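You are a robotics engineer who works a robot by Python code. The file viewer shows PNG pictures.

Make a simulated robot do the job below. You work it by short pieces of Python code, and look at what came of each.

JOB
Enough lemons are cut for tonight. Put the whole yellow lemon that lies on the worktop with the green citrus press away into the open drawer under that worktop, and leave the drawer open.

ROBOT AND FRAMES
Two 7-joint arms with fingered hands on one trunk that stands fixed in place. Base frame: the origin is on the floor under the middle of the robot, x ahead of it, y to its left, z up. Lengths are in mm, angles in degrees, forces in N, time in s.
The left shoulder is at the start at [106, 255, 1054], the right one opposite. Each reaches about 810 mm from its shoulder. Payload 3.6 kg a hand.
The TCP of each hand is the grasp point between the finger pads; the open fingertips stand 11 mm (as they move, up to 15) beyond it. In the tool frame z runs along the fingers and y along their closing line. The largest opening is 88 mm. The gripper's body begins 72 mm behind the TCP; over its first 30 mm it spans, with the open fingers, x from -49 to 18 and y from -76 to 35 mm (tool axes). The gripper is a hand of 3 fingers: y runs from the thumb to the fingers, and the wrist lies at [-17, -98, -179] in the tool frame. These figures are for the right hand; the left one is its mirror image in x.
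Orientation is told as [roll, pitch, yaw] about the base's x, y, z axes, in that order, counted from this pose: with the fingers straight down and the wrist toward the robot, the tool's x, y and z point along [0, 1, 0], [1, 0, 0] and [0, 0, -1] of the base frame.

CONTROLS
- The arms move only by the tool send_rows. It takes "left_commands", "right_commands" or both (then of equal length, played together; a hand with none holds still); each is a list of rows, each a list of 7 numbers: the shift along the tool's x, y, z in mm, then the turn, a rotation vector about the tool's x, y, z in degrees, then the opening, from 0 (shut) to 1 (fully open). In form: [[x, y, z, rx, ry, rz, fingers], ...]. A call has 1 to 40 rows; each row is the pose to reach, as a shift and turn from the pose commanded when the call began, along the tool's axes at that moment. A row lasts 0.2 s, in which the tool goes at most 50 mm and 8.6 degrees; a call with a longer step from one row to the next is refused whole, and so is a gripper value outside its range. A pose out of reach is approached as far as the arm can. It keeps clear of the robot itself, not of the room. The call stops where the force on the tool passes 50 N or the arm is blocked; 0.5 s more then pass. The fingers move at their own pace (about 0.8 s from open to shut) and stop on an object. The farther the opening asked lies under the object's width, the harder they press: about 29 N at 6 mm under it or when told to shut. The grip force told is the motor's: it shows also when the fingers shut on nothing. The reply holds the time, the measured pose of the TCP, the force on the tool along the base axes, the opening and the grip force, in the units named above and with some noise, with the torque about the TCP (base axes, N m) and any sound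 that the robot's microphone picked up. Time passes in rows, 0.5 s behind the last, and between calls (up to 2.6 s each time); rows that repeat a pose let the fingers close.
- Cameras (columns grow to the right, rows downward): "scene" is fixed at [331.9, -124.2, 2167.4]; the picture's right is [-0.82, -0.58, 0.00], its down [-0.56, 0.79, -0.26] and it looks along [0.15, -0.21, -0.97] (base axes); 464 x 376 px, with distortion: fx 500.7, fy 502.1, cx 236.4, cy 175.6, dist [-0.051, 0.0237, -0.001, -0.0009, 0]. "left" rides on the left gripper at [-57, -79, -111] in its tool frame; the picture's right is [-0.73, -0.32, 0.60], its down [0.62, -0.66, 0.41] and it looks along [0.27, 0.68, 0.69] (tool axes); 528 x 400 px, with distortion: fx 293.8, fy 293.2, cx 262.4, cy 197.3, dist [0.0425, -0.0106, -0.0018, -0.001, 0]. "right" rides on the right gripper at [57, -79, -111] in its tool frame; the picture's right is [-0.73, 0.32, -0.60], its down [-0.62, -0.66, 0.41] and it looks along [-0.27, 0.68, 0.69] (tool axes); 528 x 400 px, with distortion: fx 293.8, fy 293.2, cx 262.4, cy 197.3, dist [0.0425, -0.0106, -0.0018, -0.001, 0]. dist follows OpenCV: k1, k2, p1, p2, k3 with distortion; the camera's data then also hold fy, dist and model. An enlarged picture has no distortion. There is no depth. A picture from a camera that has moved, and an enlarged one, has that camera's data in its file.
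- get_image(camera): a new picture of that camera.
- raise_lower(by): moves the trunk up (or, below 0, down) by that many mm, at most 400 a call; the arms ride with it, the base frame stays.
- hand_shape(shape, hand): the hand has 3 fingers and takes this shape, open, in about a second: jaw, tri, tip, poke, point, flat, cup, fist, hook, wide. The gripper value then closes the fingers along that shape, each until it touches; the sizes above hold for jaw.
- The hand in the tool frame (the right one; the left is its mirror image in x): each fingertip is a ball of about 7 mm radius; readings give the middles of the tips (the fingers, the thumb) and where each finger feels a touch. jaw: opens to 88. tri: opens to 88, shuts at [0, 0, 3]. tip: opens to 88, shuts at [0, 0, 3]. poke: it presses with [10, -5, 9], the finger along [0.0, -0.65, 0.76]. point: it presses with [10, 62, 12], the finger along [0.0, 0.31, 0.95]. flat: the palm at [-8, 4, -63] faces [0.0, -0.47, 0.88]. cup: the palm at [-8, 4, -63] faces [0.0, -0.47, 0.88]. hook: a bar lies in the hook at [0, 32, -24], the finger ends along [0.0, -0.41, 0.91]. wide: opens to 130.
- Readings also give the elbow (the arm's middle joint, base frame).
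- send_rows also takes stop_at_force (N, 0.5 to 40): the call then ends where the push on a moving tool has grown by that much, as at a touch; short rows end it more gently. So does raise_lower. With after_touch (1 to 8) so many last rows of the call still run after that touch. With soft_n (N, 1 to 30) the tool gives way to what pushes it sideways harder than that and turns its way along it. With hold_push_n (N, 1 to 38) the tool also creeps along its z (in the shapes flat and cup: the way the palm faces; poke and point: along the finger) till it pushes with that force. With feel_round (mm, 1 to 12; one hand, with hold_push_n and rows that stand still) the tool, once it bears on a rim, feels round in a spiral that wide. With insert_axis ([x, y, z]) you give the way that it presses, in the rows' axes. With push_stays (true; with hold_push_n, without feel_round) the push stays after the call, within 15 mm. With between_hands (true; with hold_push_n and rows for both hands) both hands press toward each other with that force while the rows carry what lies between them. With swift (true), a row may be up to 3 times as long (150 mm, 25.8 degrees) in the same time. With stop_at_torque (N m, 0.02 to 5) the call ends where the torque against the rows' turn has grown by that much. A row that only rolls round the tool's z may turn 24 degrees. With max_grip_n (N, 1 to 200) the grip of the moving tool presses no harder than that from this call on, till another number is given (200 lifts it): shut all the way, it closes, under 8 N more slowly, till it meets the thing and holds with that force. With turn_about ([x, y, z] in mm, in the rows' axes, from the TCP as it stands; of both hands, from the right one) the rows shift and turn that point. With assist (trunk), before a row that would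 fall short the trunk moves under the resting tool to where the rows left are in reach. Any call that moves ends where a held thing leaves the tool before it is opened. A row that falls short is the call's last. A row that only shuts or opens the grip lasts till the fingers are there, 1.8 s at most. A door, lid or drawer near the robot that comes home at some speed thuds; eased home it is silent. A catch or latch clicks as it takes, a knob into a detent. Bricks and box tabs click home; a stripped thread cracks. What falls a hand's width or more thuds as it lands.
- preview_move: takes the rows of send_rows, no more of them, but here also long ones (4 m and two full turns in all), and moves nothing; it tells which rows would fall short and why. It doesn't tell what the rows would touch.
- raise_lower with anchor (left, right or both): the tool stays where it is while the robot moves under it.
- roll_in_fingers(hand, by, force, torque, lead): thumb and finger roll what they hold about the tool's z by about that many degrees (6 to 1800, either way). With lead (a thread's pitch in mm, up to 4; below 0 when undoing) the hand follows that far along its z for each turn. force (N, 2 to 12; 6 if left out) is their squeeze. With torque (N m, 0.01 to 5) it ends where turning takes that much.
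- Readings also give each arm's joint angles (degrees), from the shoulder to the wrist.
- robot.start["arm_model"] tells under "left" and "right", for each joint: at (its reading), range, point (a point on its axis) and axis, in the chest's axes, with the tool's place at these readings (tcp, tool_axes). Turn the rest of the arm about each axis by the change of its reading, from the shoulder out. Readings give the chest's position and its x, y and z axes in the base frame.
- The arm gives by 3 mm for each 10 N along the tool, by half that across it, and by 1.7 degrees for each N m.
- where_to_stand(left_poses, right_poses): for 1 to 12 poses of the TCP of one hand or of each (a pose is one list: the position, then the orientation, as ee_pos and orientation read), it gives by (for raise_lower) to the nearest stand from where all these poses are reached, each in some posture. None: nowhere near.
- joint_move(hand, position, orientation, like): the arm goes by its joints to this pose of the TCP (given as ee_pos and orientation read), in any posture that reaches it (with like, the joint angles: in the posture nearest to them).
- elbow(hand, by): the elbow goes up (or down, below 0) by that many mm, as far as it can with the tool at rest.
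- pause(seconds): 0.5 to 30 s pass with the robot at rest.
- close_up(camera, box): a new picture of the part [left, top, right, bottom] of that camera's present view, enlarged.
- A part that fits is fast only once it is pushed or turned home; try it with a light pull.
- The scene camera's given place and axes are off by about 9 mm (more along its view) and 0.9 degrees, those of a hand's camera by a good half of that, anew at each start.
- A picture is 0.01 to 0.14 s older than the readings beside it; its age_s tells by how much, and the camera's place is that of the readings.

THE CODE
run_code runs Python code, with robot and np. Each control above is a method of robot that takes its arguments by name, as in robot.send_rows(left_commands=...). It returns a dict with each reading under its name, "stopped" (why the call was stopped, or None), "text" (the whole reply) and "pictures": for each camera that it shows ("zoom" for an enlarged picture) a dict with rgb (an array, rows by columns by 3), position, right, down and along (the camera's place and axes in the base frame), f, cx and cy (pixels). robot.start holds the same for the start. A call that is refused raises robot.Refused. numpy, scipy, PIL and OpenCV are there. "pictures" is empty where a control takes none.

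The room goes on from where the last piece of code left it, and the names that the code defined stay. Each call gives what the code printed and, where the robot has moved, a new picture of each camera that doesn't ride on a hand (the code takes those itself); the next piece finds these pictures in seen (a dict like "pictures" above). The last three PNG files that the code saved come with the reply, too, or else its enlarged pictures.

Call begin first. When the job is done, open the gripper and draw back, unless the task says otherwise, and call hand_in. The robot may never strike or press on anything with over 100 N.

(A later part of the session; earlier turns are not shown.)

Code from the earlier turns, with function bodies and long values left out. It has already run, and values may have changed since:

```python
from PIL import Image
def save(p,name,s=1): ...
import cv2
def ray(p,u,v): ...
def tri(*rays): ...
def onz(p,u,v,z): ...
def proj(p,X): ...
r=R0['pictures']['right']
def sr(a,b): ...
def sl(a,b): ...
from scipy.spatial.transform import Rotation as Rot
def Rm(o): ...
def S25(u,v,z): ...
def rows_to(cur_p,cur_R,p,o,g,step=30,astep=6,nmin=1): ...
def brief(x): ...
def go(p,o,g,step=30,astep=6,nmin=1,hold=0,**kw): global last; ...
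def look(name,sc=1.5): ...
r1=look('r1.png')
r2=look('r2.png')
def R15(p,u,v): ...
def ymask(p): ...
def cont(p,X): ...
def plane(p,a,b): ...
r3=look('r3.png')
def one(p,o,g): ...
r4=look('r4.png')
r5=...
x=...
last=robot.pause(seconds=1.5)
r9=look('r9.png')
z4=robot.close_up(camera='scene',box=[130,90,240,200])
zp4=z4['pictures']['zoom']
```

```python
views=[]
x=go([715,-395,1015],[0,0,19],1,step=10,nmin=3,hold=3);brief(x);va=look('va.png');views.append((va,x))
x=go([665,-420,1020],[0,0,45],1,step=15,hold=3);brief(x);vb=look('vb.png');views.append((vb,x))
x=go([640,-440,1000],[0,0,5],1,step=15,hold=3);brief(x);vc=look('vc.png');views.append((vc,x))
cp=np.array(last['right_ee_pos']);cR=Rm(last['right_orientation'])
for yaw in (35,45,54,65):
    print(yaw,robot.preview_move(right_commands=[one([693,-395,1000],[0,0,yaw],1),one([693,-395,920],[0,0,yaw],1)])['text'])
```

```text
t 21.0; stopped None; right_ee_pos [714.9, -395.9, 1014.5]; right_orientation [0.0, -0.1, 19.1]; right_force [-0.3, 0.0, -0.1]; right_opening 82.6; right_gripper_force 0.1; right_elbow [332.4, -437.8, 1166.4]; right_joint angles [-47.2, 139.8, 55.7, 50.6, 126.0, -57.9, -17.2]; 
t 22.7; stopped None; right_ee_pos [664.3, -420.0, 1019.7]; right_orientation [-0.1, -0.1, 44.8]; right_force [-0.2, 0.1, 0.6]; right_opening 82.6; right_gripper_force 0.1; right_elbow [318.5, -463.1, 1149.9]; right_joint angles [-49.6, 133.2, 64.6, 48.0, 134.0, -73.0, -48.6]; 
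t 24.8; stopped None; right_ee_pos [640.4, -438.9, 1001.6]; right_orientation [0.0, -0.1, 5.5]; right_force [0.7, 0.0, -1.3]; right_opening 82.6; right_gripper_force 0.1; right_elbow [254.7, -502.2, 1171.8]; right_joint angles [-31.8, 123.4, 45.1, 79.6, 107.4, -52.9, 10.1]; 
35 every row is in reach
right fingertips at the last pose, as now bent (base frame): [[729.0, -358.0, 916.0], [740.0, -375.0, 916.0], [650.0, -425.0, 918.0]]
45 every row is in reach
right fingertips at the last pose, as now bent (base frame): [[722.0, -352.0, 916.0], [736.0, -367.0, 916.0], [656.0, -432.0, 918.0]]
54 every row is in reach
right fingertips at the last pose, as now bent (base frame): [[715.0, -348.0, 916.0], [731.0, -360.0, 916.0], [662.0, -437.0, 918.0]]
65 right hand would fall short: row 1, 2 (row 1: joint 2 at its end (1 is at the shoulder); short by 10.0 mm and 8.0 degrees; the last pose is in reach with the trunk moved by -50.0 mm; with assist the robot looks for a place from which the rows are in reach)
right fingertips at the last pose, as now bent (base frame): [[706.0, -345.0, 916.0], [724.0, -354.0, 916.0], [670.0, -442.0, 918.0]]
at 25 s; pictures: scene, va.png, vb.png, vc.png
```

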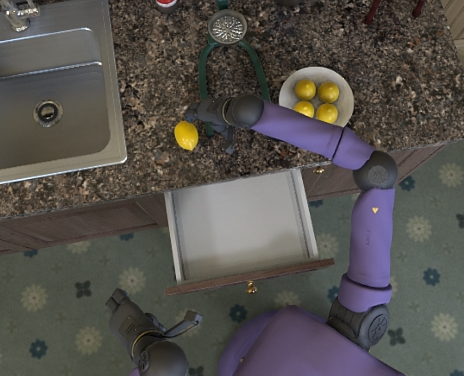

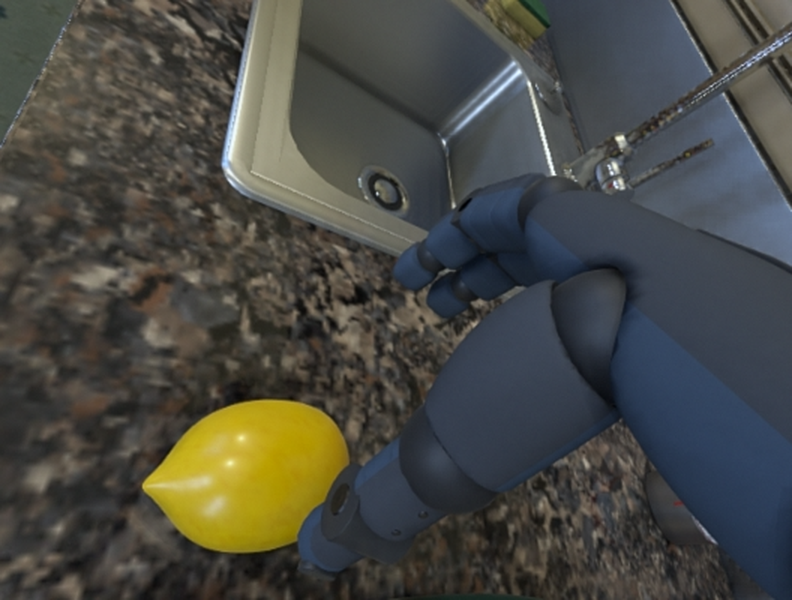

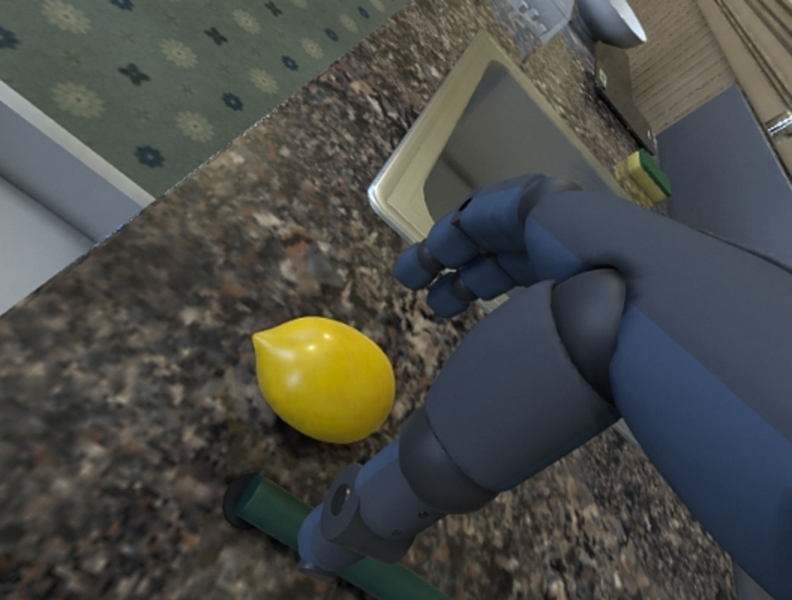

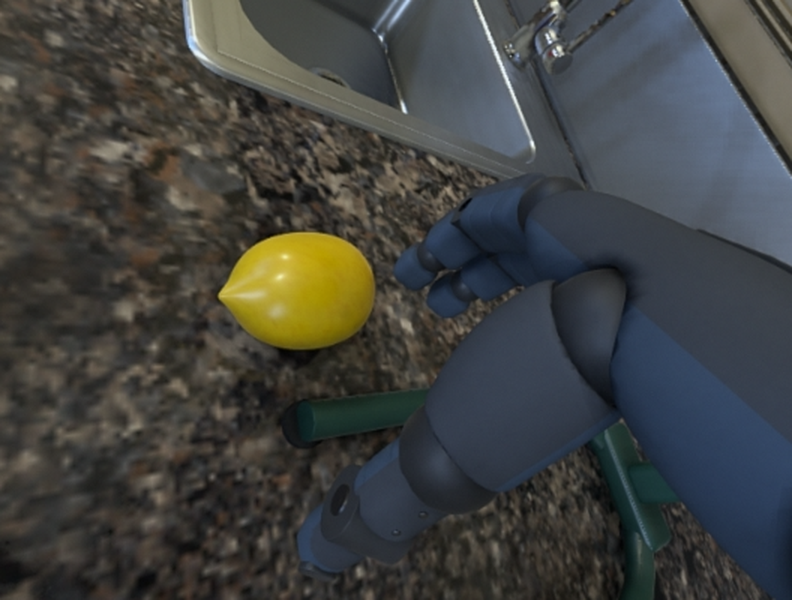

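```python
from scipy.optimize import least_squares
print(last['right_fingertips'])
pics=[r,r1,r2,r3,r4,r5,r9,va,vb,vc]
# rectify each on the worktop plane, match there
def projN(p,X):
    X=X-p['position'];c=np.stack([X@p['right'],X@p['down'],X@p['along']],-1)
    xn=c[...,0]/c[...,2];yn=c[...,1]/c[...,2];k1,k2,p1,p2,k3=p['dist'];rr=xn*xn+yn*yn
    f=1+k1*rr+k2*rr*rr
    u=p['f']*(xn*f+2*p1*xn*yn+p2*(rr+2*xn*xn))+p['cx'];v=p['fy']*(yn*f+p1*(rr+2*yn*yn)+2*p2*xn*yn)+p['cy']
    u=np.where((c[...,2]>0)&(rr<1.6),u,-100)
    return np.stack([u,v],-1)
gx,gy=np.meshgrid(np.arange(560,900,0.7),np.arange(-520,-180,0.7))
G=np.stack([gx,gy,np.full_like(gx,905)],-1)
orth=[];valid=[]
for p in pics:
    uv=projN(p,G).astype('float32');im=p['rgb'].astype('uint8')
    o=cv2.remap(im,uv[...,0],uv[...,1],cv2.INTER_LINEAR);orth.append(o)
    hm=np.full(im.shape[:2],255,'uint8')
    cv2.fillPoly(hm,[(np.array([[385,260],[450,190],[540,165],[792,255],[792,600],[730,600],[605,425],[400,565],[290,585],[290,520],[420,390],[440,330],[385,300]])/1.5).astype('int32')],0)
    hm[cv2.dilate(ymask(p),np.ones((9,9),'uint8'))>0]=0
    valid.append(cv2.remap(hm,uv[...,0],uv[...,1],cv2.INTER_NEAREST)>0)
reg=((gx-gy)*.7071>665)&((gx+gy)*.7071<365)&((gx+gy)*.7071>175)
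M=[];W=18
for i in range(len(pics)):
  for j in range(i+1,len(pics)):
    gi=cv2.cvtColor(orth[i],cv2.COLOR_RGB2GRAY);gj=cv2.cvtColor(orth[j],cv2.COLOR_RGB2GRAY)
    for a in range(40,gx.shape[0]-40,26):
      for b in range(40,gx.shape[1]-40,26):
        if not(reg[a,b] and valid[i][a-W:a+W+1,b-W:b+W+1].all() and valid[j][a-W-3:a+W+4,b-W-3:b+W+4].all()):continue
        c=cv2.matchTemplate(gj[a-W-14:a+W+15,b-W-14:b+W+15],gi[a-W:a+W+1,b-W:b+W+1],cv2.TM_CCOEFF_NORMED)
        _,mx,_,(u,v)=cv2.minMaxLoc(c)
        if mx<0.75 or u in(0,28) or v in(0,28):continue
        du=.5*(c[v,u-1]-c[v,u+1])/(c[v,u-1]-2*mx+c[v,u+1]);dv=.5*(c[v-1,u]-c[v+1,u])/(c[v-1,u]-2*mx+c[v+1,u])
        M.append((i,j,G[a,b],G[a,b]+np.array([u+du-14,v+dv-14,0])*.7))
print(len(M))
Rc=[np.stack([p['right'],p['down'],p['along']],1) for p in pics];Pc=[np.array(p['position']) for p in pics]
I=np.array([m[0] for m in M]);J=np.array([m[1] for m in M]);Rc=np.array(Rc);Pc=np.array(Pc)
di=np.einsum('nij,ni->nj',Rc[I],np.array([m[2] for m in M])-Pc[I]);dj=np.einsum('nij,ni->nj',Rc[J],np.array([m[3] for m in M])-Pc[J])
def res(q):
    dR=Rot.from_rotvec(q[:3],degrees=True).as_matrix();e=q[7:].reshape(-1,6)
    Rn=np.array([Rot.from_rotvec(ee[3:],degrees=True).as_matrix() for ee in e])@Rc@dR;Pn=Pc+Rc@q[3:6]+e[:,:3]
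    def hit(K,d):
        w=np.einsum('nij,nj->ni',Rn[K],d);return (Pn[K]+w*((q[6]-Pn[K][:,2])/w[:,2])[:,None])[:,:2]
    return np.r_[((hit(I,di)-hit(J,dj))/0.7).ravel(),q[:3]/.5,q[3:6]/4,(e[:,:3]/.4).ravel(),(e[:,3:]/.08).ravel()]
q0=np.r_[np.zeros(6),905,np.zeros(6*len(pics))]
sol=least_squares(res,q0,loss='soft_l1');q=sol.x
print(q[:7].round(2),np.median(abs(res(q0)[:2*len(M)])),np.median(abs(sol.fun[:2*len(M)])))
print('sd',np.sqrt(np.diag(np.linalg.inv(sol.jac.T@sol.jac)))[:7].round(2), 'base offset at vb',Rc[8]@q[3:6])
def corr(p):
    R=np.stack([p['right'],p['down'],p['along']],1);Rn=R@Rot.from_rotvec(q[:3],degrees=True).as_matrix()
    return {**p,'position':p['position']+R@q[3:6],'right':Rn[:,0],'down':Rn[:,1],'along':Rn[:,2]}
print('tip now',tri(R15(corr(va),142,487),R15(corr(vb),252,336),R15(corr(vc),218,296)))
print('foot',tri(R15(corr(vb),240,502),R15(corr(vc),297,424),R15(corr(r2),246,581)))
print('leg end top',tri(R15(corr(vb),252,497),R15(corr(vc),306,420)))
EE=[]
for p in (va,vb,vc):
    c=cont(p,[693,-395,935]);e=cv2.fitEllipse(cv2.convexHull(c.astype('float32')));EE.append(ray(corr(p),*e[0]))
print('ctr',tri(*EE))
print('old tip',tri(R15(corr(r),332,129),R15(corr(r1),398,332),R15(corr(r2),263,381),R15(corr(r3),205,388)))
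Image.fromarray(np.hstack([orth[8],orth[9]])).save('o.png')
```

```text
[[10.7, 51.2, 3.2], [-9.0, 50.9, 2.9], [-0.2, -52.2, 0.7]]
1812
[-4.5000e-01 -7.0000e-02 -1.3000e-01 -2.1100e+00  9.0000e-01 -2.9900e+00
  9.0617e+02] 1.578866254170472 0.067752522213291
sd [0.09 0.1  0.1  3.07 2.17 3.51 4.98] base offset at vb [-3.59337027 -1.0557874   0.41132704]
tip now (array([ 656. , -374.1,  937.3]), [0.2, 0.3, 0.4])
foot (array([ 648.4, -444. ,  905.3]), [1.0, 1.5, 0.8])
leg end top (array([ 651.6, -444.4,  911.1]), [0.0, 0.0])
ctr (array([ 688. , -398.4,  936.5]), [2.2, 1.7, 1.0])
old tip (array([ 711.7, -361.2,  924. ]), [0.8, 1.0, 0.3, 1.0])
at 25 s; pictures: o.png
```

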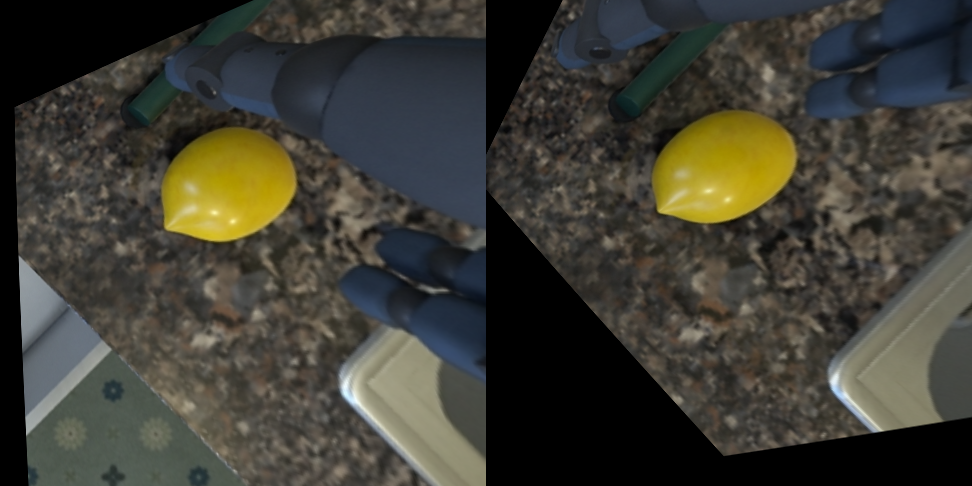

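```python
def lemonfit(ps,tip,X0,az0):
    RR=[]
    for p in ps:
        c=cont(p,X0);pc=corr(p)
        hull=cv2.convexHull(c.astype('float32'))[:,0]
        t=proj(pc,tip);cc=c.mean(0)
        for u in hull:
            if np.linalg.norm(u-t)<0.55*np.linalg.norm(cc-t):continue
            u=u+(u-cc)/np.linalg.norm(u-cc)*0.6
            RR.append(ray(pc,*u))
    O=np.array([a for a,b in RR]);D=np.array([b for a,b in RR])
    def f(k):
        az,el=np.radians(k[3:5]);ax=np.array([np.cos(az)*np.cos(el),np.sin(az)*np.cos(el),np.sin(el)])
        T=np.eye(3)+(k[5]/k[6]-1)*np.outer(ax,ax)
        o=(O-k[:3])@T;d=D@T;d/=np.linalg.norm(d,axis=1)[:,None]
        return np.linalg.norm(np.cross(o,d),axis=1)-k[5]
    so=least_squares(f,[*X0,az0,0,29,38],loss='soft_l1',f_scale=.5);return so.x.round(1),np.std(so.fun).round(2)
print(lemonfit([va,vb,vc,r9],[656,-374,937],[690,-398,935],145))
print(lemonfit([r,r2,r3],[712,-361,924],[727,-401,935],110))
for h in (912,916,920):
    print(h,[onz(corr(p),(u+.5)/1.5-.5,(v+.5)/1.5-.5,h)[:2] for p,u,v in [(vc,310,420),(vc,415,407),(vb,256,498),(vb,400,588),(r2,255,580),(r2,400,574)]])
zz=robot.close_up(camera='right',box=[130,140,310,320]);save(zz['pictures']['zoom'],'zz.png',1.5)
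```

```text
(array([ 692.1, -400.7,  936.1,  143.3,    7. ,   29.9,   38.8]), np.float64(0.88))
(array([ 724.6, -402.2,  936.4,  110.7,   -3.1,   29. ,   39.6]), np.float64(0.88))
912 [array([ 652.5, -445.8]), array([ 701.1, -496. ]), array([ 652.9, -445.4]), array([ 717.7, -511.2]), array([ 649.4, -445.1]), array([ 716.9, -515.1])]
916 [array([ 650.5, -444.7]), array([ 698.1, -493.9]), array([ 651.3, -445.2]), array([ 714.9, -509.8]), array([ 648.4, -443.8]), array([ 714.9, -512.8])]
920 [array([ 648.5, -443.6]), array([ 695.2, -491.8]), array([ 649.7, -445.1]), array([ 712.2, -508.5]), array([ 647.4, -442.5]), array([ 712.9, -510.5])]
at 25 s; pictures: zz.png
```

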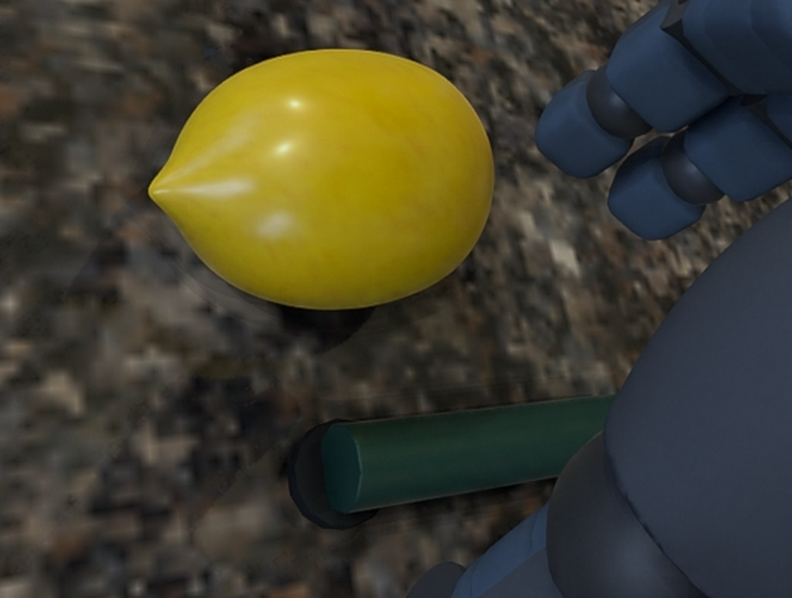

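```python
YAW=52;yd=np.array([np.cos(np.radians(YAW)),np.sin(np.radians(YAW))])
C=np.array([692,-400.5])+2*yd
x=go([*C,1000],[0,0,YAW],0.82,step=15,hold=2,max_grip_n=200);brief(x)
x=go([*C,962],[0,0,YAW],0.82,step=8,hold=2,stop_at_force=4);brief(x);print(x['right_fingertips'],x.get('right_touch'))
vd=look('vd.png')
print(proj(corr(vd),[656,-374,937])*1.5,proj(corr(vd),[692,-400.7,936])*1.5)
zz=robot.close_up(camera='scene',box=[140,80,250,180]);save(zz['pictures']['zoom'],'zz.png',1.5)
```

```text
t 27.7; stopped None; right_ee_pos [692.9, -398.9, 999.9]; right_orientation [0.4, 0.4, 51.5]; right_force [-0.4, 0.2, 0.0]; right_opening 72.9; right_gripper_force 0.1; right_elbow [366.1, -407.9, 1129.9]; right_joint angles [-58.2, 145.0, 68.2, 27.6, 138.5, -80.5, -60.8]; 
t 30.2; stopped None; right_ee_pos [693.4, -398.5, 961.6]; right_orientation [0.1, 0.1, 52.1]; right_force [-0.3, -0.3, 0.8]; right_opening 72.9; right_gripper_force 0.1; right_elbow [359.0, -429.3, 1116.2]; right_joint angles [-60.7, 141.1, 68.3, 35.3, 138.1, -74.4, -61.0]; 
[[10.1, 43.1, 4.4], [-9.9, 42.9, 3.8], [-0.5, -43.7, 3.0]] None
[256.5  326.55] [355.95 398.55]
at 30 s; pictures: scene, vd.png, zz.png
```

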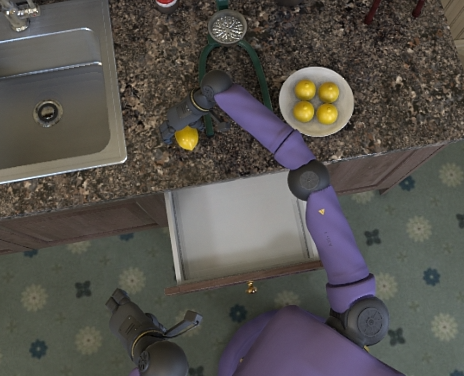

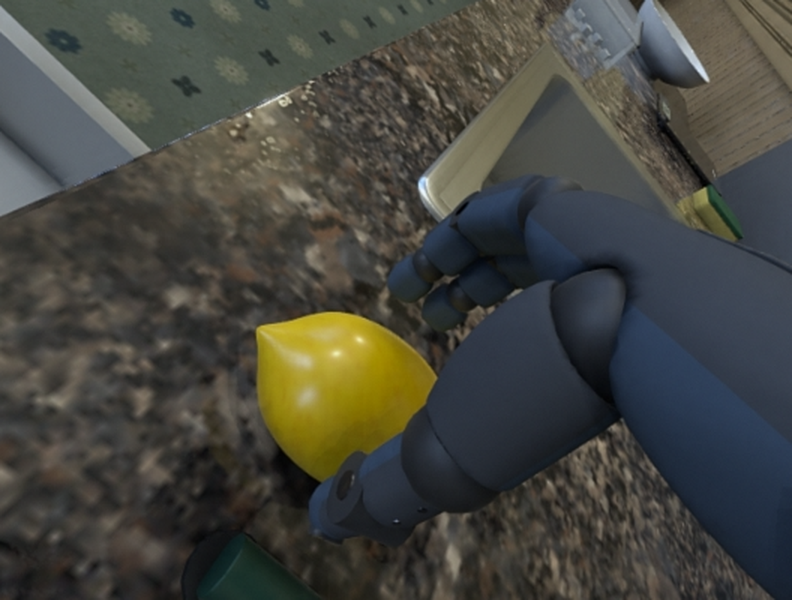

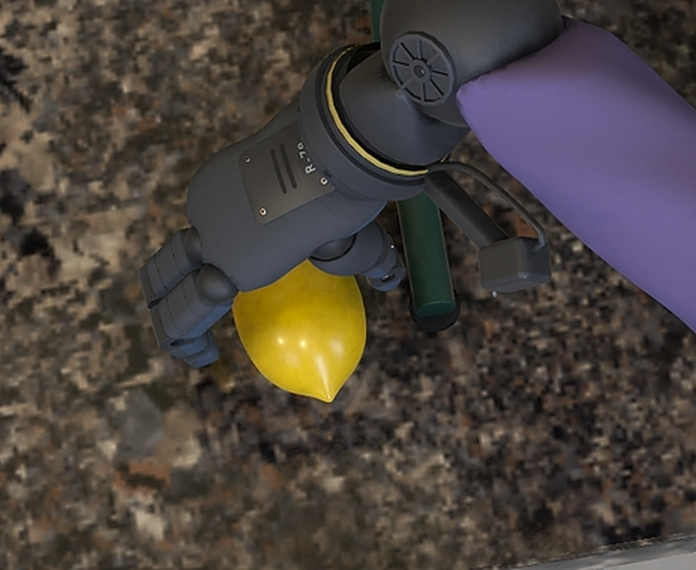

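```python
x=go([*C,935],[0,0,YAW],0.82,step=5,hold=2,stop_at_force=3);brief(x);print(x.get('right_touch'),x.get('right_mean force'))
ve=look('ve.png')
if not x['stopped']:
    x=go([*C,920],[0,0,YAW],0.82,step=2,hold=2,stop_at_force=3);brief(x);print(x['right_fingertips'],x.get('right_touch'),x.get('right_mean force'))
    vf=look('vf.png')
zz=robot.close_up(camera='scene',box=[140,80,250,180]);save(zz['pictures']['zoom'],'zz.png',1.5)
```

```text
t 32.1; stopped None; right_ee_pos [693.2, -399.3, 934.2]; right_orientation [-0.7, -0.2, 52.0]; right_force [-1.2, -0.3, -0.1]; right_opening 72.9; right_gripper_force 0.1; right_elbow [352.1, -439.1, 1108.9]; right_joint angles [-62.7, 138.7, 68.4, 39.8, 137.8, -69.8, -61.3]; 
None [0.07, -0.09, -0.12]
t 34.6; stopped None; right_ee_pos [693.6, -398.9, 920.9]; right_orientation [0.1, -0.1, 52.1]; right_force [-0.1, 1.2, 1.2]; right_opening 71.7; right_gripper_force 0.0; right_elbow [355.5, -440.2, 1098.9]; right_joint angles [-64.5, 139.2, 68.7, 38.7, 138.3, -69.6, -62.3]; 
[[9.5, 42.5, 3.1], [-10.9, 43.3, 3.1], [-0.5, -43.7, 3.0]] [None, None, [-0.2, -43.9, 10.5]] [-0.3, -0.2, 1.12]
at 35 s; pictures: scene, ve.png, vf.png, zz.png
```

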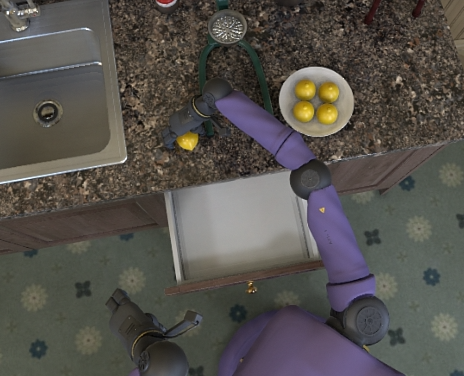

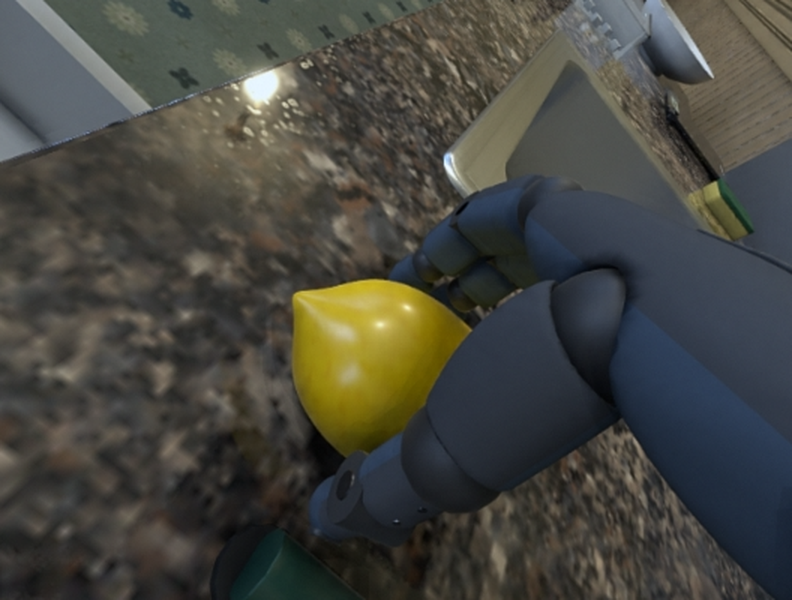

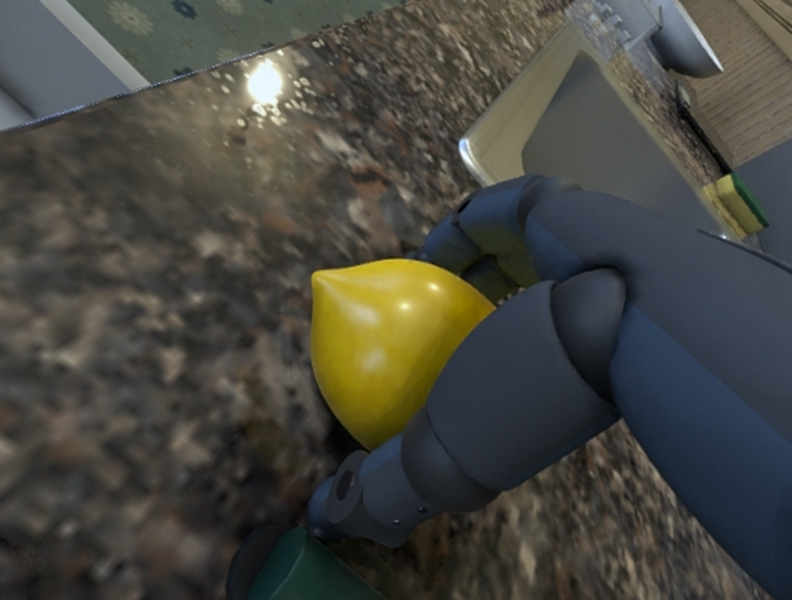

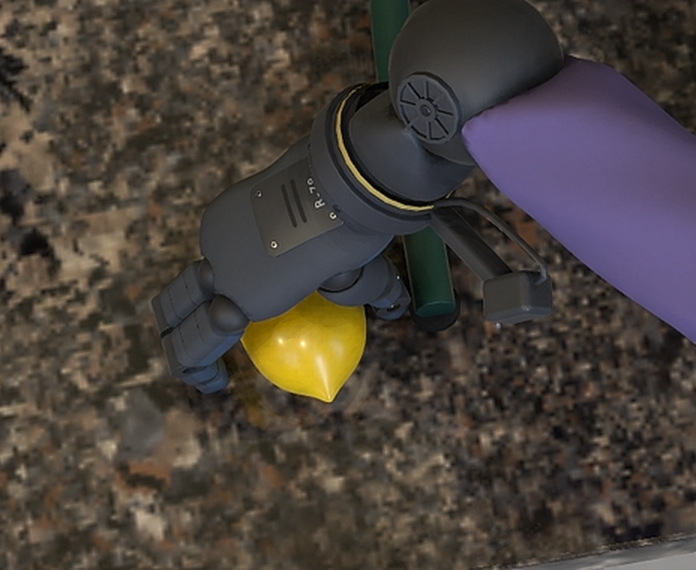

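```python
last=robot.send_rows(right_commands=[[0,0,-3,0,0,0,g] for g in (0.82,0.82,0.76,0.7,0.64,0.58,0.52,0.45,0.4,0.35,0.35,0.35,0.35)],max_grip_n=10)
def hs(x):
    print(x['t'],x['stopped'],x['right_ee_pos'],'open',x['right_opening'],'grip',x['right_gripper_force'],'F',x.get('right_mean force'),'\n  tips',x['right_fingertips'],'\n  touch',x.get('right_touch'))
hs(last)
vg=look('vg.png')
for k in range(2):
    last=robot.pause(seconds=1.5);hs(last)
vh=look('vh.png')
zz=robot.close_up(camera='scene',box=[140,80,250,180]);save(zz['pictures']['zoom'],'zz.png',1.5)
```

```text
38.6 None [693.5, -398.9, 923.9] open 37.4 grip 9.9 F [0.11, 0.0, 0.02] 
  tips [[10.2, 26.6, 2.8], [-9.2, 27.3, 2.9], [0.2, -23.6, 2.0]] 
  touch [[9.0, 25.3, -3.2], [-8.9, 25.9, -10.8], [0.8, -24.8, -15.3]]
40.1 None [693.5, -398.8, 923.8] open 37.4 grip 10.2 F [0.24, 0.06, 0.0] 
  tips [[10.1, 25.2, 2.1], [-9.3, 25.7, 3.4], [0.2, -23.6, 2.0]] 
  touch [[9.1, 24.3, -3.3], [-9.5, 25.9, -11.2], [1.1, -25.1, -15.1]]
41.6 None [693.5, -398.8, 923.8] open 37.4 grip 9.6 F [0.01, 0.16, -0.13] 
  tips [[10.1, 25.2, 2.1], [-9.3, 25.7, 3.4], [0.2, -23.6, 2.0]] 
  touch [[8.6, 24.3, -3.3], [-8.7, 26.2, -10.8], [1.0, -25.3, -16.0]]
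at 42 s; pictures: scene, vg.png, vh.png, zz.png
```

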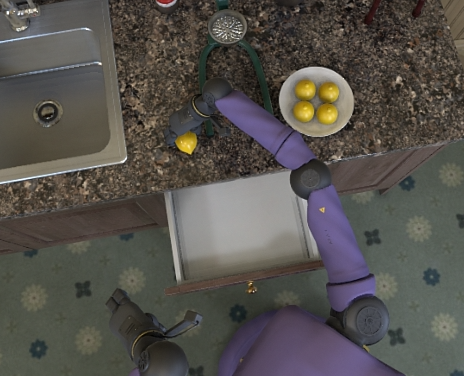

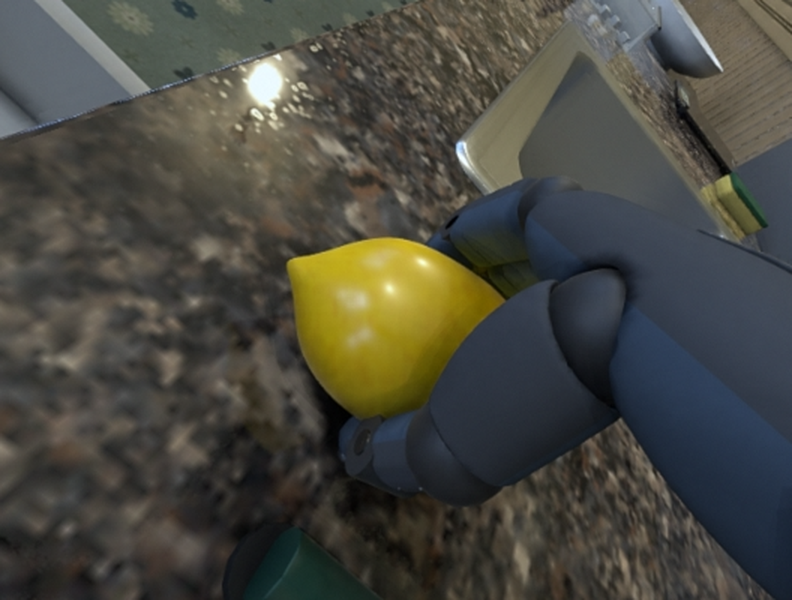

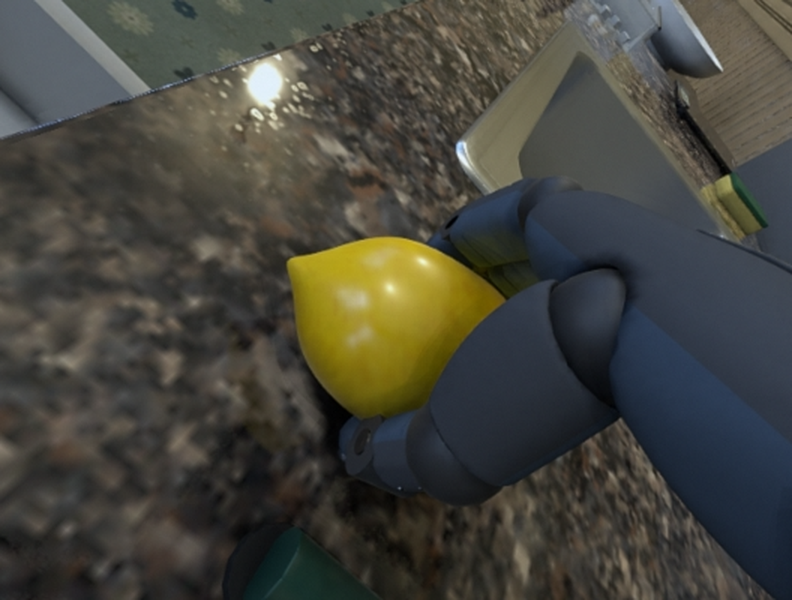

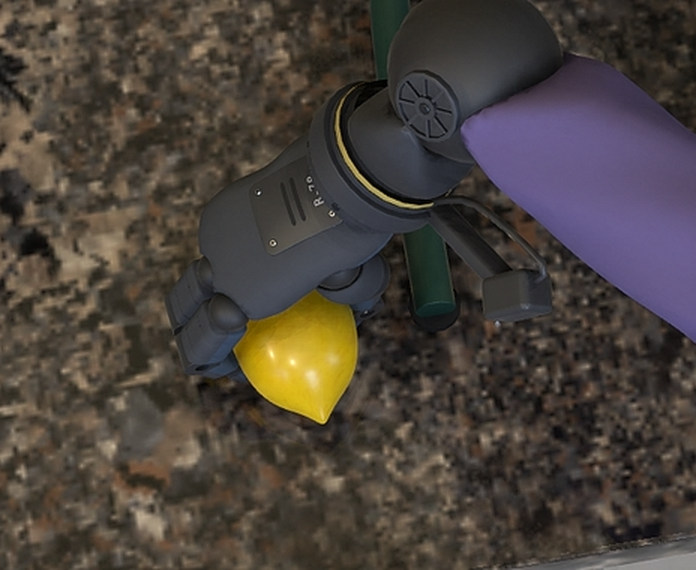

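```python
zs=zz['pictures']['zoom']
def totool(X,x=None):
    x=x or last
    return (Rm(x['right_orientation']).T@(np.array(X)-x['right_ee_pos'])).round(1)
# scene offset from the known earlier tip
o,d=ray(zs,330/1.5,402/1.5);T0=np.array([656,-374.1,937.3]);off=T0-(o+d*((T0-o)@d));print(off)
o,d=ray(zs,323/1.5,423/1.5)
tp=tri((o+off,d),R15(corr(vh),288,262));print(tp,totool(np.array(tp[0])+[0,0,4.5]),'before',totool(T0+[0,0,4.5]))
# outline fit with fixed size
def outline(p,tip,cc,keep):
    m=ymask(p);cs,_=cv2.findContours(m,cv2.RETR_EXTERNAL,cv2.CHAIN_APPROX_NONE);c=max(cs,key=cv2.contourArea)[:,0].astype(float)
    return [u for u in c[::3] if keep(u*1.5)]
oh=outline(vh,None,None,lambda u:(u[1]<300 and 345<u[0]<495 and u[1]<237+max(0,u[0]-400)*.6+12) or (u[0]<352 and u[1]>320))
osn=outline(zs,None,None,lambda u:(u[0]<290 and u[1]>355) or (u[0]>345 and 320<u[1]<385))
RR=[ray(corr(vh),*u) for u in oh]+[(ray(zs,*u)[0]+off,ray(zs,*u)[1]) for u in osn]
O=np.array([a for a,b in RR]);D=np.array([b for a,b in RR])
def f(k):
    az,el=np.radians(k[3:5]);ax=np.array([np.cos(az)*np.cos(el),np.sin(az)*np.cos(el),np.sin(el)])
    T=np.eye(3)+(29.5/39.2-1)*np.outer(ax,ax)
    o=(O-k[:3])@T;d=D@T;d/=np.linalg.norm(d,axis=1)[:,None]
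    return np.r_[np.linalg.norm(np.cross(o,d),axis=1)-29.3,2*(k[:3]+44.5*ax-tp[0])]
so=least_squares(f,[690,-398,936,143,0],loss='soft_l1');print(so.x.round(1),np.std(so.fun),totool(so.x[:3]+[0,0,4.5]))
```

```text
[ 2.34351942  7.67295846 -0.99446631]
(array([ 654. , -365.5,  930.4]), [0.5, 0.5]) [ 51.6   2.  -11. ] before [ 44.8  -3.5 -17.9]
[ 691.5 -392.5  936.5  142.6   -7.1] 1.0632340214813456 [  5.4   3.8 -17.2]
at 42 s; pictures: none, as the robot has not moved
```

```python
last=robot.send_rows(right_commands=[[0,0,0,0,0,0,g] for g in (0.45,0.52,0.58,0.64,0.7,0.74,0.74,0.74)]);hs(last)
vi=look('vi.png')
last=robot.send_rows(right_commands=[[a,a*.3,0,0,0,0,0.74] for a in (2.5,5,5,5)]);hs(last)
vj=look('vj.png')
zz=robot.close_up(camera='scene',box=[140,80,250,180]);save(zz['pictures']['zoom'],'zz.png',1.5)
```

```text
44.6 None [693.4, -398.8, 924.2] open 63.1 grip 0.2 F [0.26, 0.14, -0.49] 
  tips [[9.5, 39.6, 3.8], [-9.7, 40.2, 4.2], [0.4, -39.2, 1.8]] 
  touch None
45.5 None [689.7, -394.2, 921.8] open 63.1 grip 0.0 F [0.0, 0.61, 0.0] 
  tips [[9.5, 39.6, 3.8], [-9.7, 40.2, 4.2], [0.4, -39.2, 1.8]] 
  touch None
at 46 s; pictures: scene, vi.png, vj.png, zz.png
```

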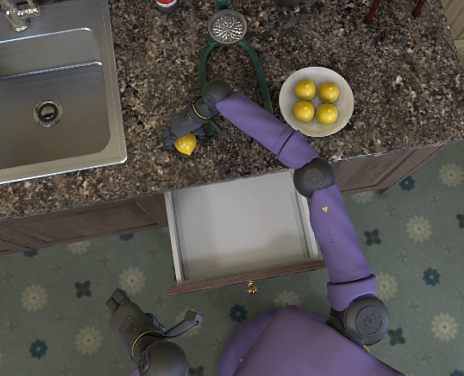

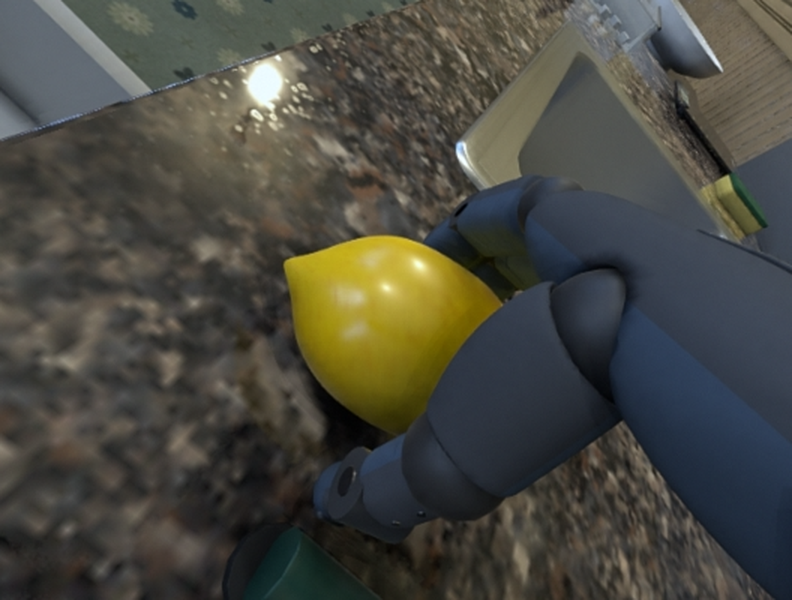

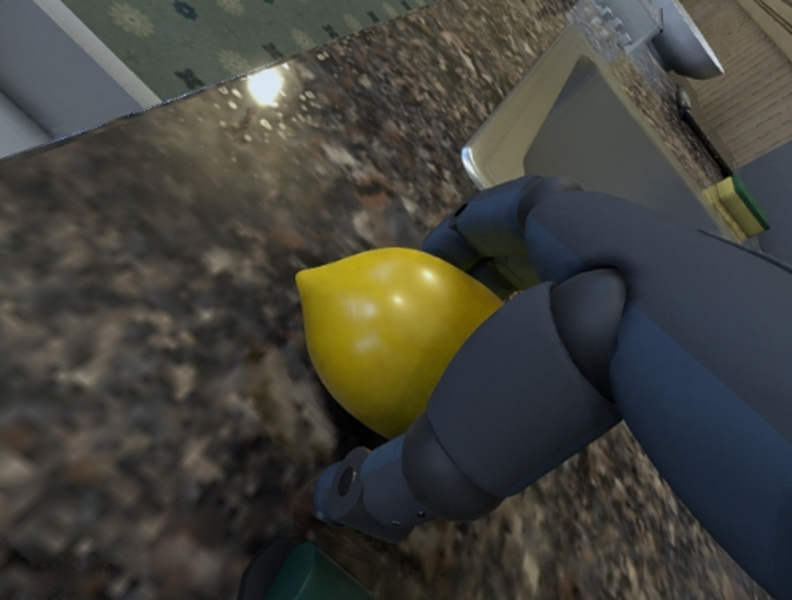

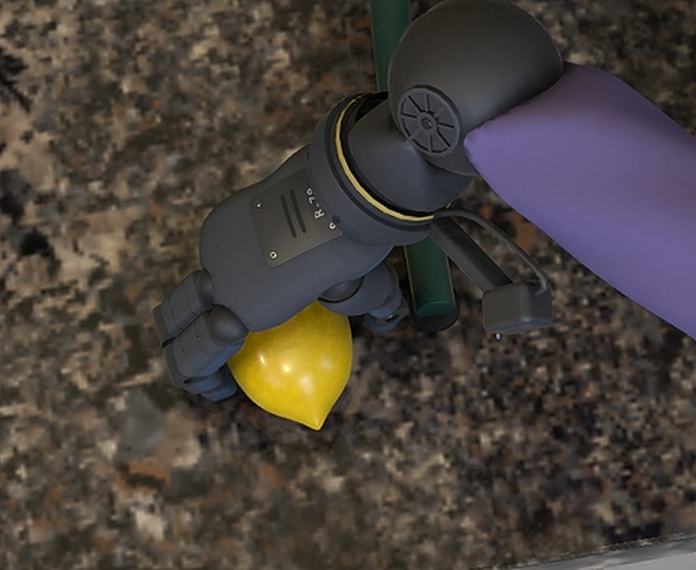

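```python
last=robot.send_rows(right_commands=[[2,2,-1,0,0,0,g] for g in (0.74,0.74,0.74,0.68,0.62,0.56,0.5,0.44,0.38,0.3,0.3,0.3,0.3)],max_grip_n=10);hs(last)
vk=look('vk.png')
last=robot.send_rows(right_commands=[[0,0,-h,0,0,0,0.3] for h in (3,6,9,9,9,9)]);hs(last)
vl=look('vl.png')
for k in range(3):
    last=robot.pause(seconds=3);hs(last)
vm=look('vm.png')
def cen(p):
    m=ymask(p);ys,xs=np.nonzero(m);return xs.mean().round(1),ys.mean().round(1),len(xs)
print([cen(p) for p in (vh,vk,vl,vm)])
```

```text
49.2 None [690.0, -391.9, 922.7] open 41.2 grip 9.9 F [0.13, 0.05, 0.06] 
  tips [[9.9, 28.7, 4.3], [-9.8, 29.1, 3.6], [0.1, -26.7, 1.6]] 
  touch [[8.9, 24.7, -2.4], [-7.8, 28.9, -9.8], [0.8, -20.5, -0.1]]
50.5 None [692.1, -392.4, 933.2] open 41.2 grip 9.7 F [0.41, -0.19, -1.22] 
  tips [[9.9, 28.7, 4.3], [-9.8, 29.1, 3.6], [0.1, -26.7, 1.6]] 
  touch [[8.9, 24.9, -2.1], [-7.8, 29.0, -10.3], [0.5, -21.6, -0.7]]
53.5 None [692.0, -392.5, 933.0] open 41.2 grip 10.3 F [-0.06, 0.07, -1.15] 
  tips [[10.1, 27.8, 2.6], [-10.1, 28.8, 3.4], [-0.1, -27.4, 1.7]] 
  touch [[9.7, 24.1, -1.7], [-8.3, 28.1, -11.2], [0.6, -21.9, -0.6]]
56.5 None [692.0, -392.5, 933.0] open 40.6 grip 9.3 F [0.04, 0.04, -1.15] 
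  tips [[10.1, 27.8, 2.6], [-10.1, 28.8, 3.4], [0.8, -26.9, 1.9]] 
  touch [[9.6, 25.0, -2.1], [-7.7, 28.7, -10.5], [1.0, -21.6, 0.4]]
59.5 None [692.0, -392.5, 933.0] open 40.6 grip 10.2 F [0.0, -0.02, -1.13] 
  tips [[10.1, 27.8, 2.6], [-10.1, 28.8, 3.4], [-0.3, -26.7, 2.1]] 
  touch [[8.8, 23.8, -2.3], [-7.8, 27.9, -10.7], [-2.0, -26.2, -15.2]]
[(np.float64(255.6), np.float64(209.5), 9820), (np.float64(257.3), np.float64(218.9), 8231), (np.float64(256.7), np.float64(219.0), 8173), (np.float64(256.5), np.float64(219.6), 8164)]
at 60 s; pictures: scene, vk.png, vl.png, vm.png
```

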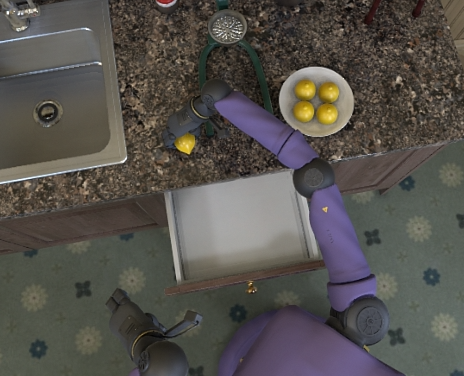

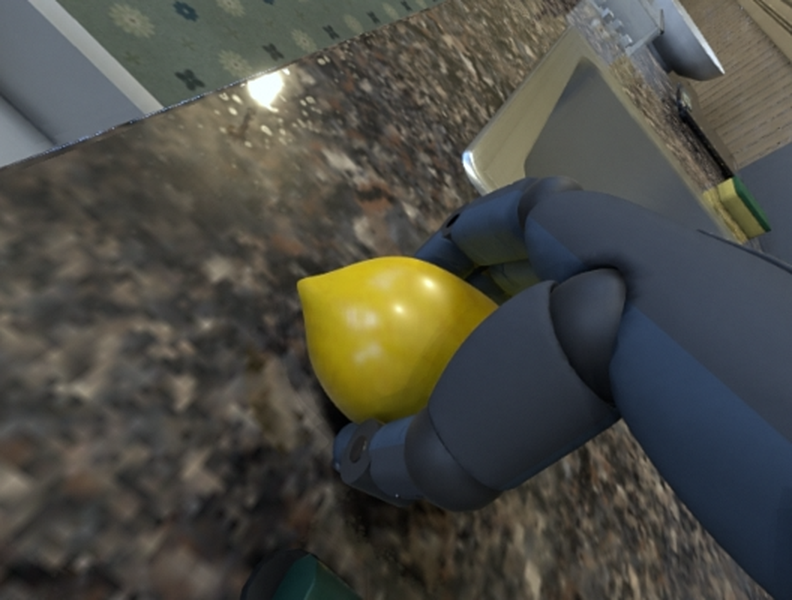

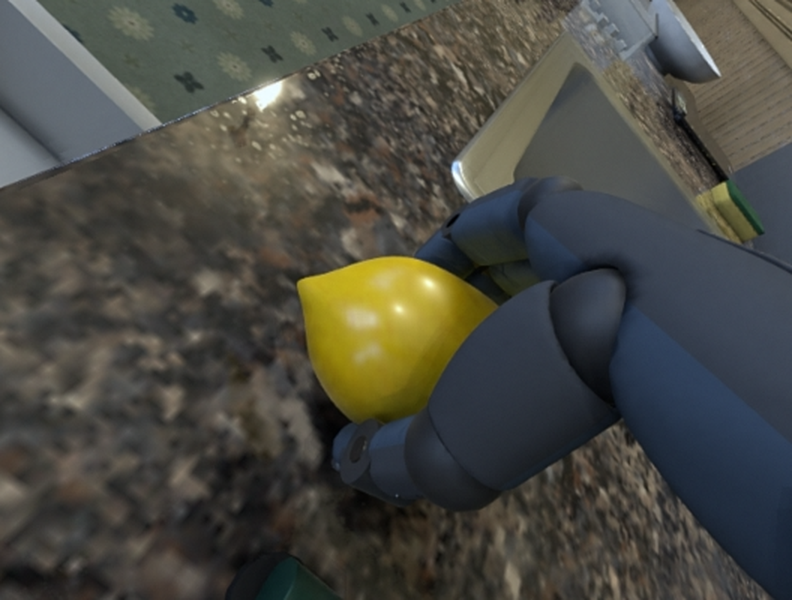

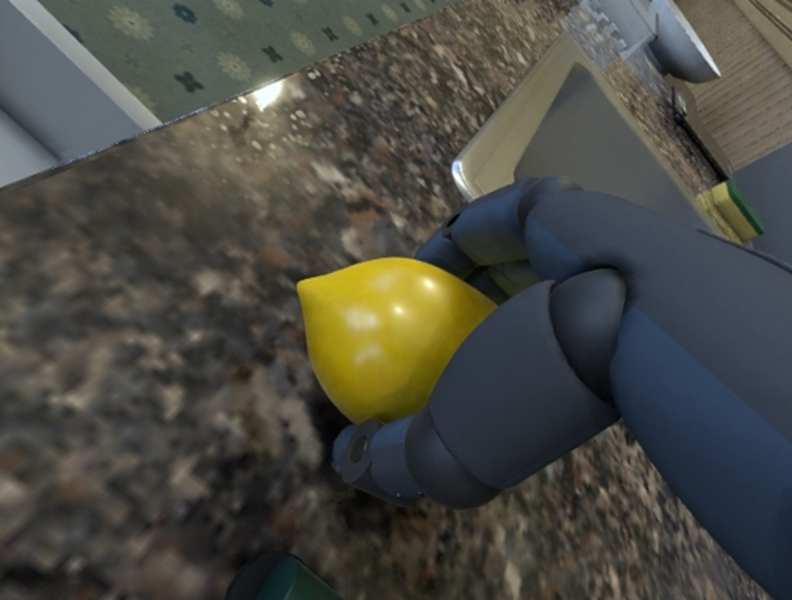

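```python
print('edge n',[round(float((lambda P:(P[0]-P[1])*.7071)(onz(corr(vm),u/1.5,v/1.5,906))),1) for u,v in [(0,189),(160,126),(380,36)]])
x=go([685,-385,950],[0,0,50],0.3,step=7);hs(x)
if not x['stopped']:
    cp=np.array(last['right_ee_pos']);cR=Rm(last['right_orientation'])
    full=np.array(one([458,-295,950],[0,0,30],0.3))
    N=16;ss=[(1-np.cos(np.pi*k/N))/2 for k in range(1,N+1)]
    rows=[[*map(float,full[:6]*t),0.3] for t in ss]
    last=robot.send_rows(right_commands=rows);hs(last);brief(last)
    vn=look('vn.png');print(cen(vn))
if not last['stopped']:
    x=go([458,-295,870],[0,0,30],0.3,step=12,hold=1);hs(x);brief(x)
    vo=look('vo.png');print(cen(vo))
```

```text
edge n [646.1, 646.1, 646.8]
60.5 None [682.1, -384.9, 949.7] open 40.6 grip 9.6 F None 
  tips [[10.1, 27.8, 2.6], [-10.1, 28.8, 3.4], [-0.3, -26.7, 2.1]] 
  touch [[8.8, 23.9, -1.8], [-8.0, 29.3, -11.0], [-0.8, -26.3, -14.8]]
64.8 None [460.4, -293.2, 952.1] open 40.5 grip 10.1 F None 
  tips [[10.1, 27.8, 2.6], [-10.1, 28.8, 3.4], [1.0, -26.7, 1.7]] 
  touch [[10.2, 24.7, -1.0], [-7.7, 28.8, -11.0], [-1.8, -25.9, -14.7]]
t 64.8; stopped None; right_ee_pos [460.4, -293.2, 952.1]; right_orientation [0.0, 0.0, 30.0]; right_force [0.5, -0.6, -0.4]; right_opening 40.5; right_gripper_force 10.1; right_elbow [171.3, -555.1, 1113.4]; right_joint angles [-22.3, 101.8, 48.0, 131.2, 91.3, -58.1, 23.2]; 
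(np.float64(256.3), np.float64(217.4), 8083)
66.6 None [457.6, -294.9, 868.0] open 40.5 grip 10.1 F None 
  tips [[10.1, 27.8, 2.6], [-10.1, 28.8, 3.4], [1.0, -26.7, 1.7]] 
  touch [[10.0, 24.7, -2.6], [-8.2, 28.9, -11.3], [-1.3, -25.7, -15.0]]
t 66.6; stopped None; right_ee_pos [457.6, -294.9, 868.0]; right_orientation [0.0, 0.0, 30.0]; right_force [0.0, -0.2, -0.9]; right_opening 40.5; right_gripper_force 10.1; right_elbow [173.0, -556.9, 1092.5]; right_joint angles [-30.8, 100.2, 39.5, 133.7, 75.3, -47.5, 28.0]; 
(np.float64(256.3), np.float64(217.3), 7704)
at 67 s; pictures: scene, vn.png, vo.png
```

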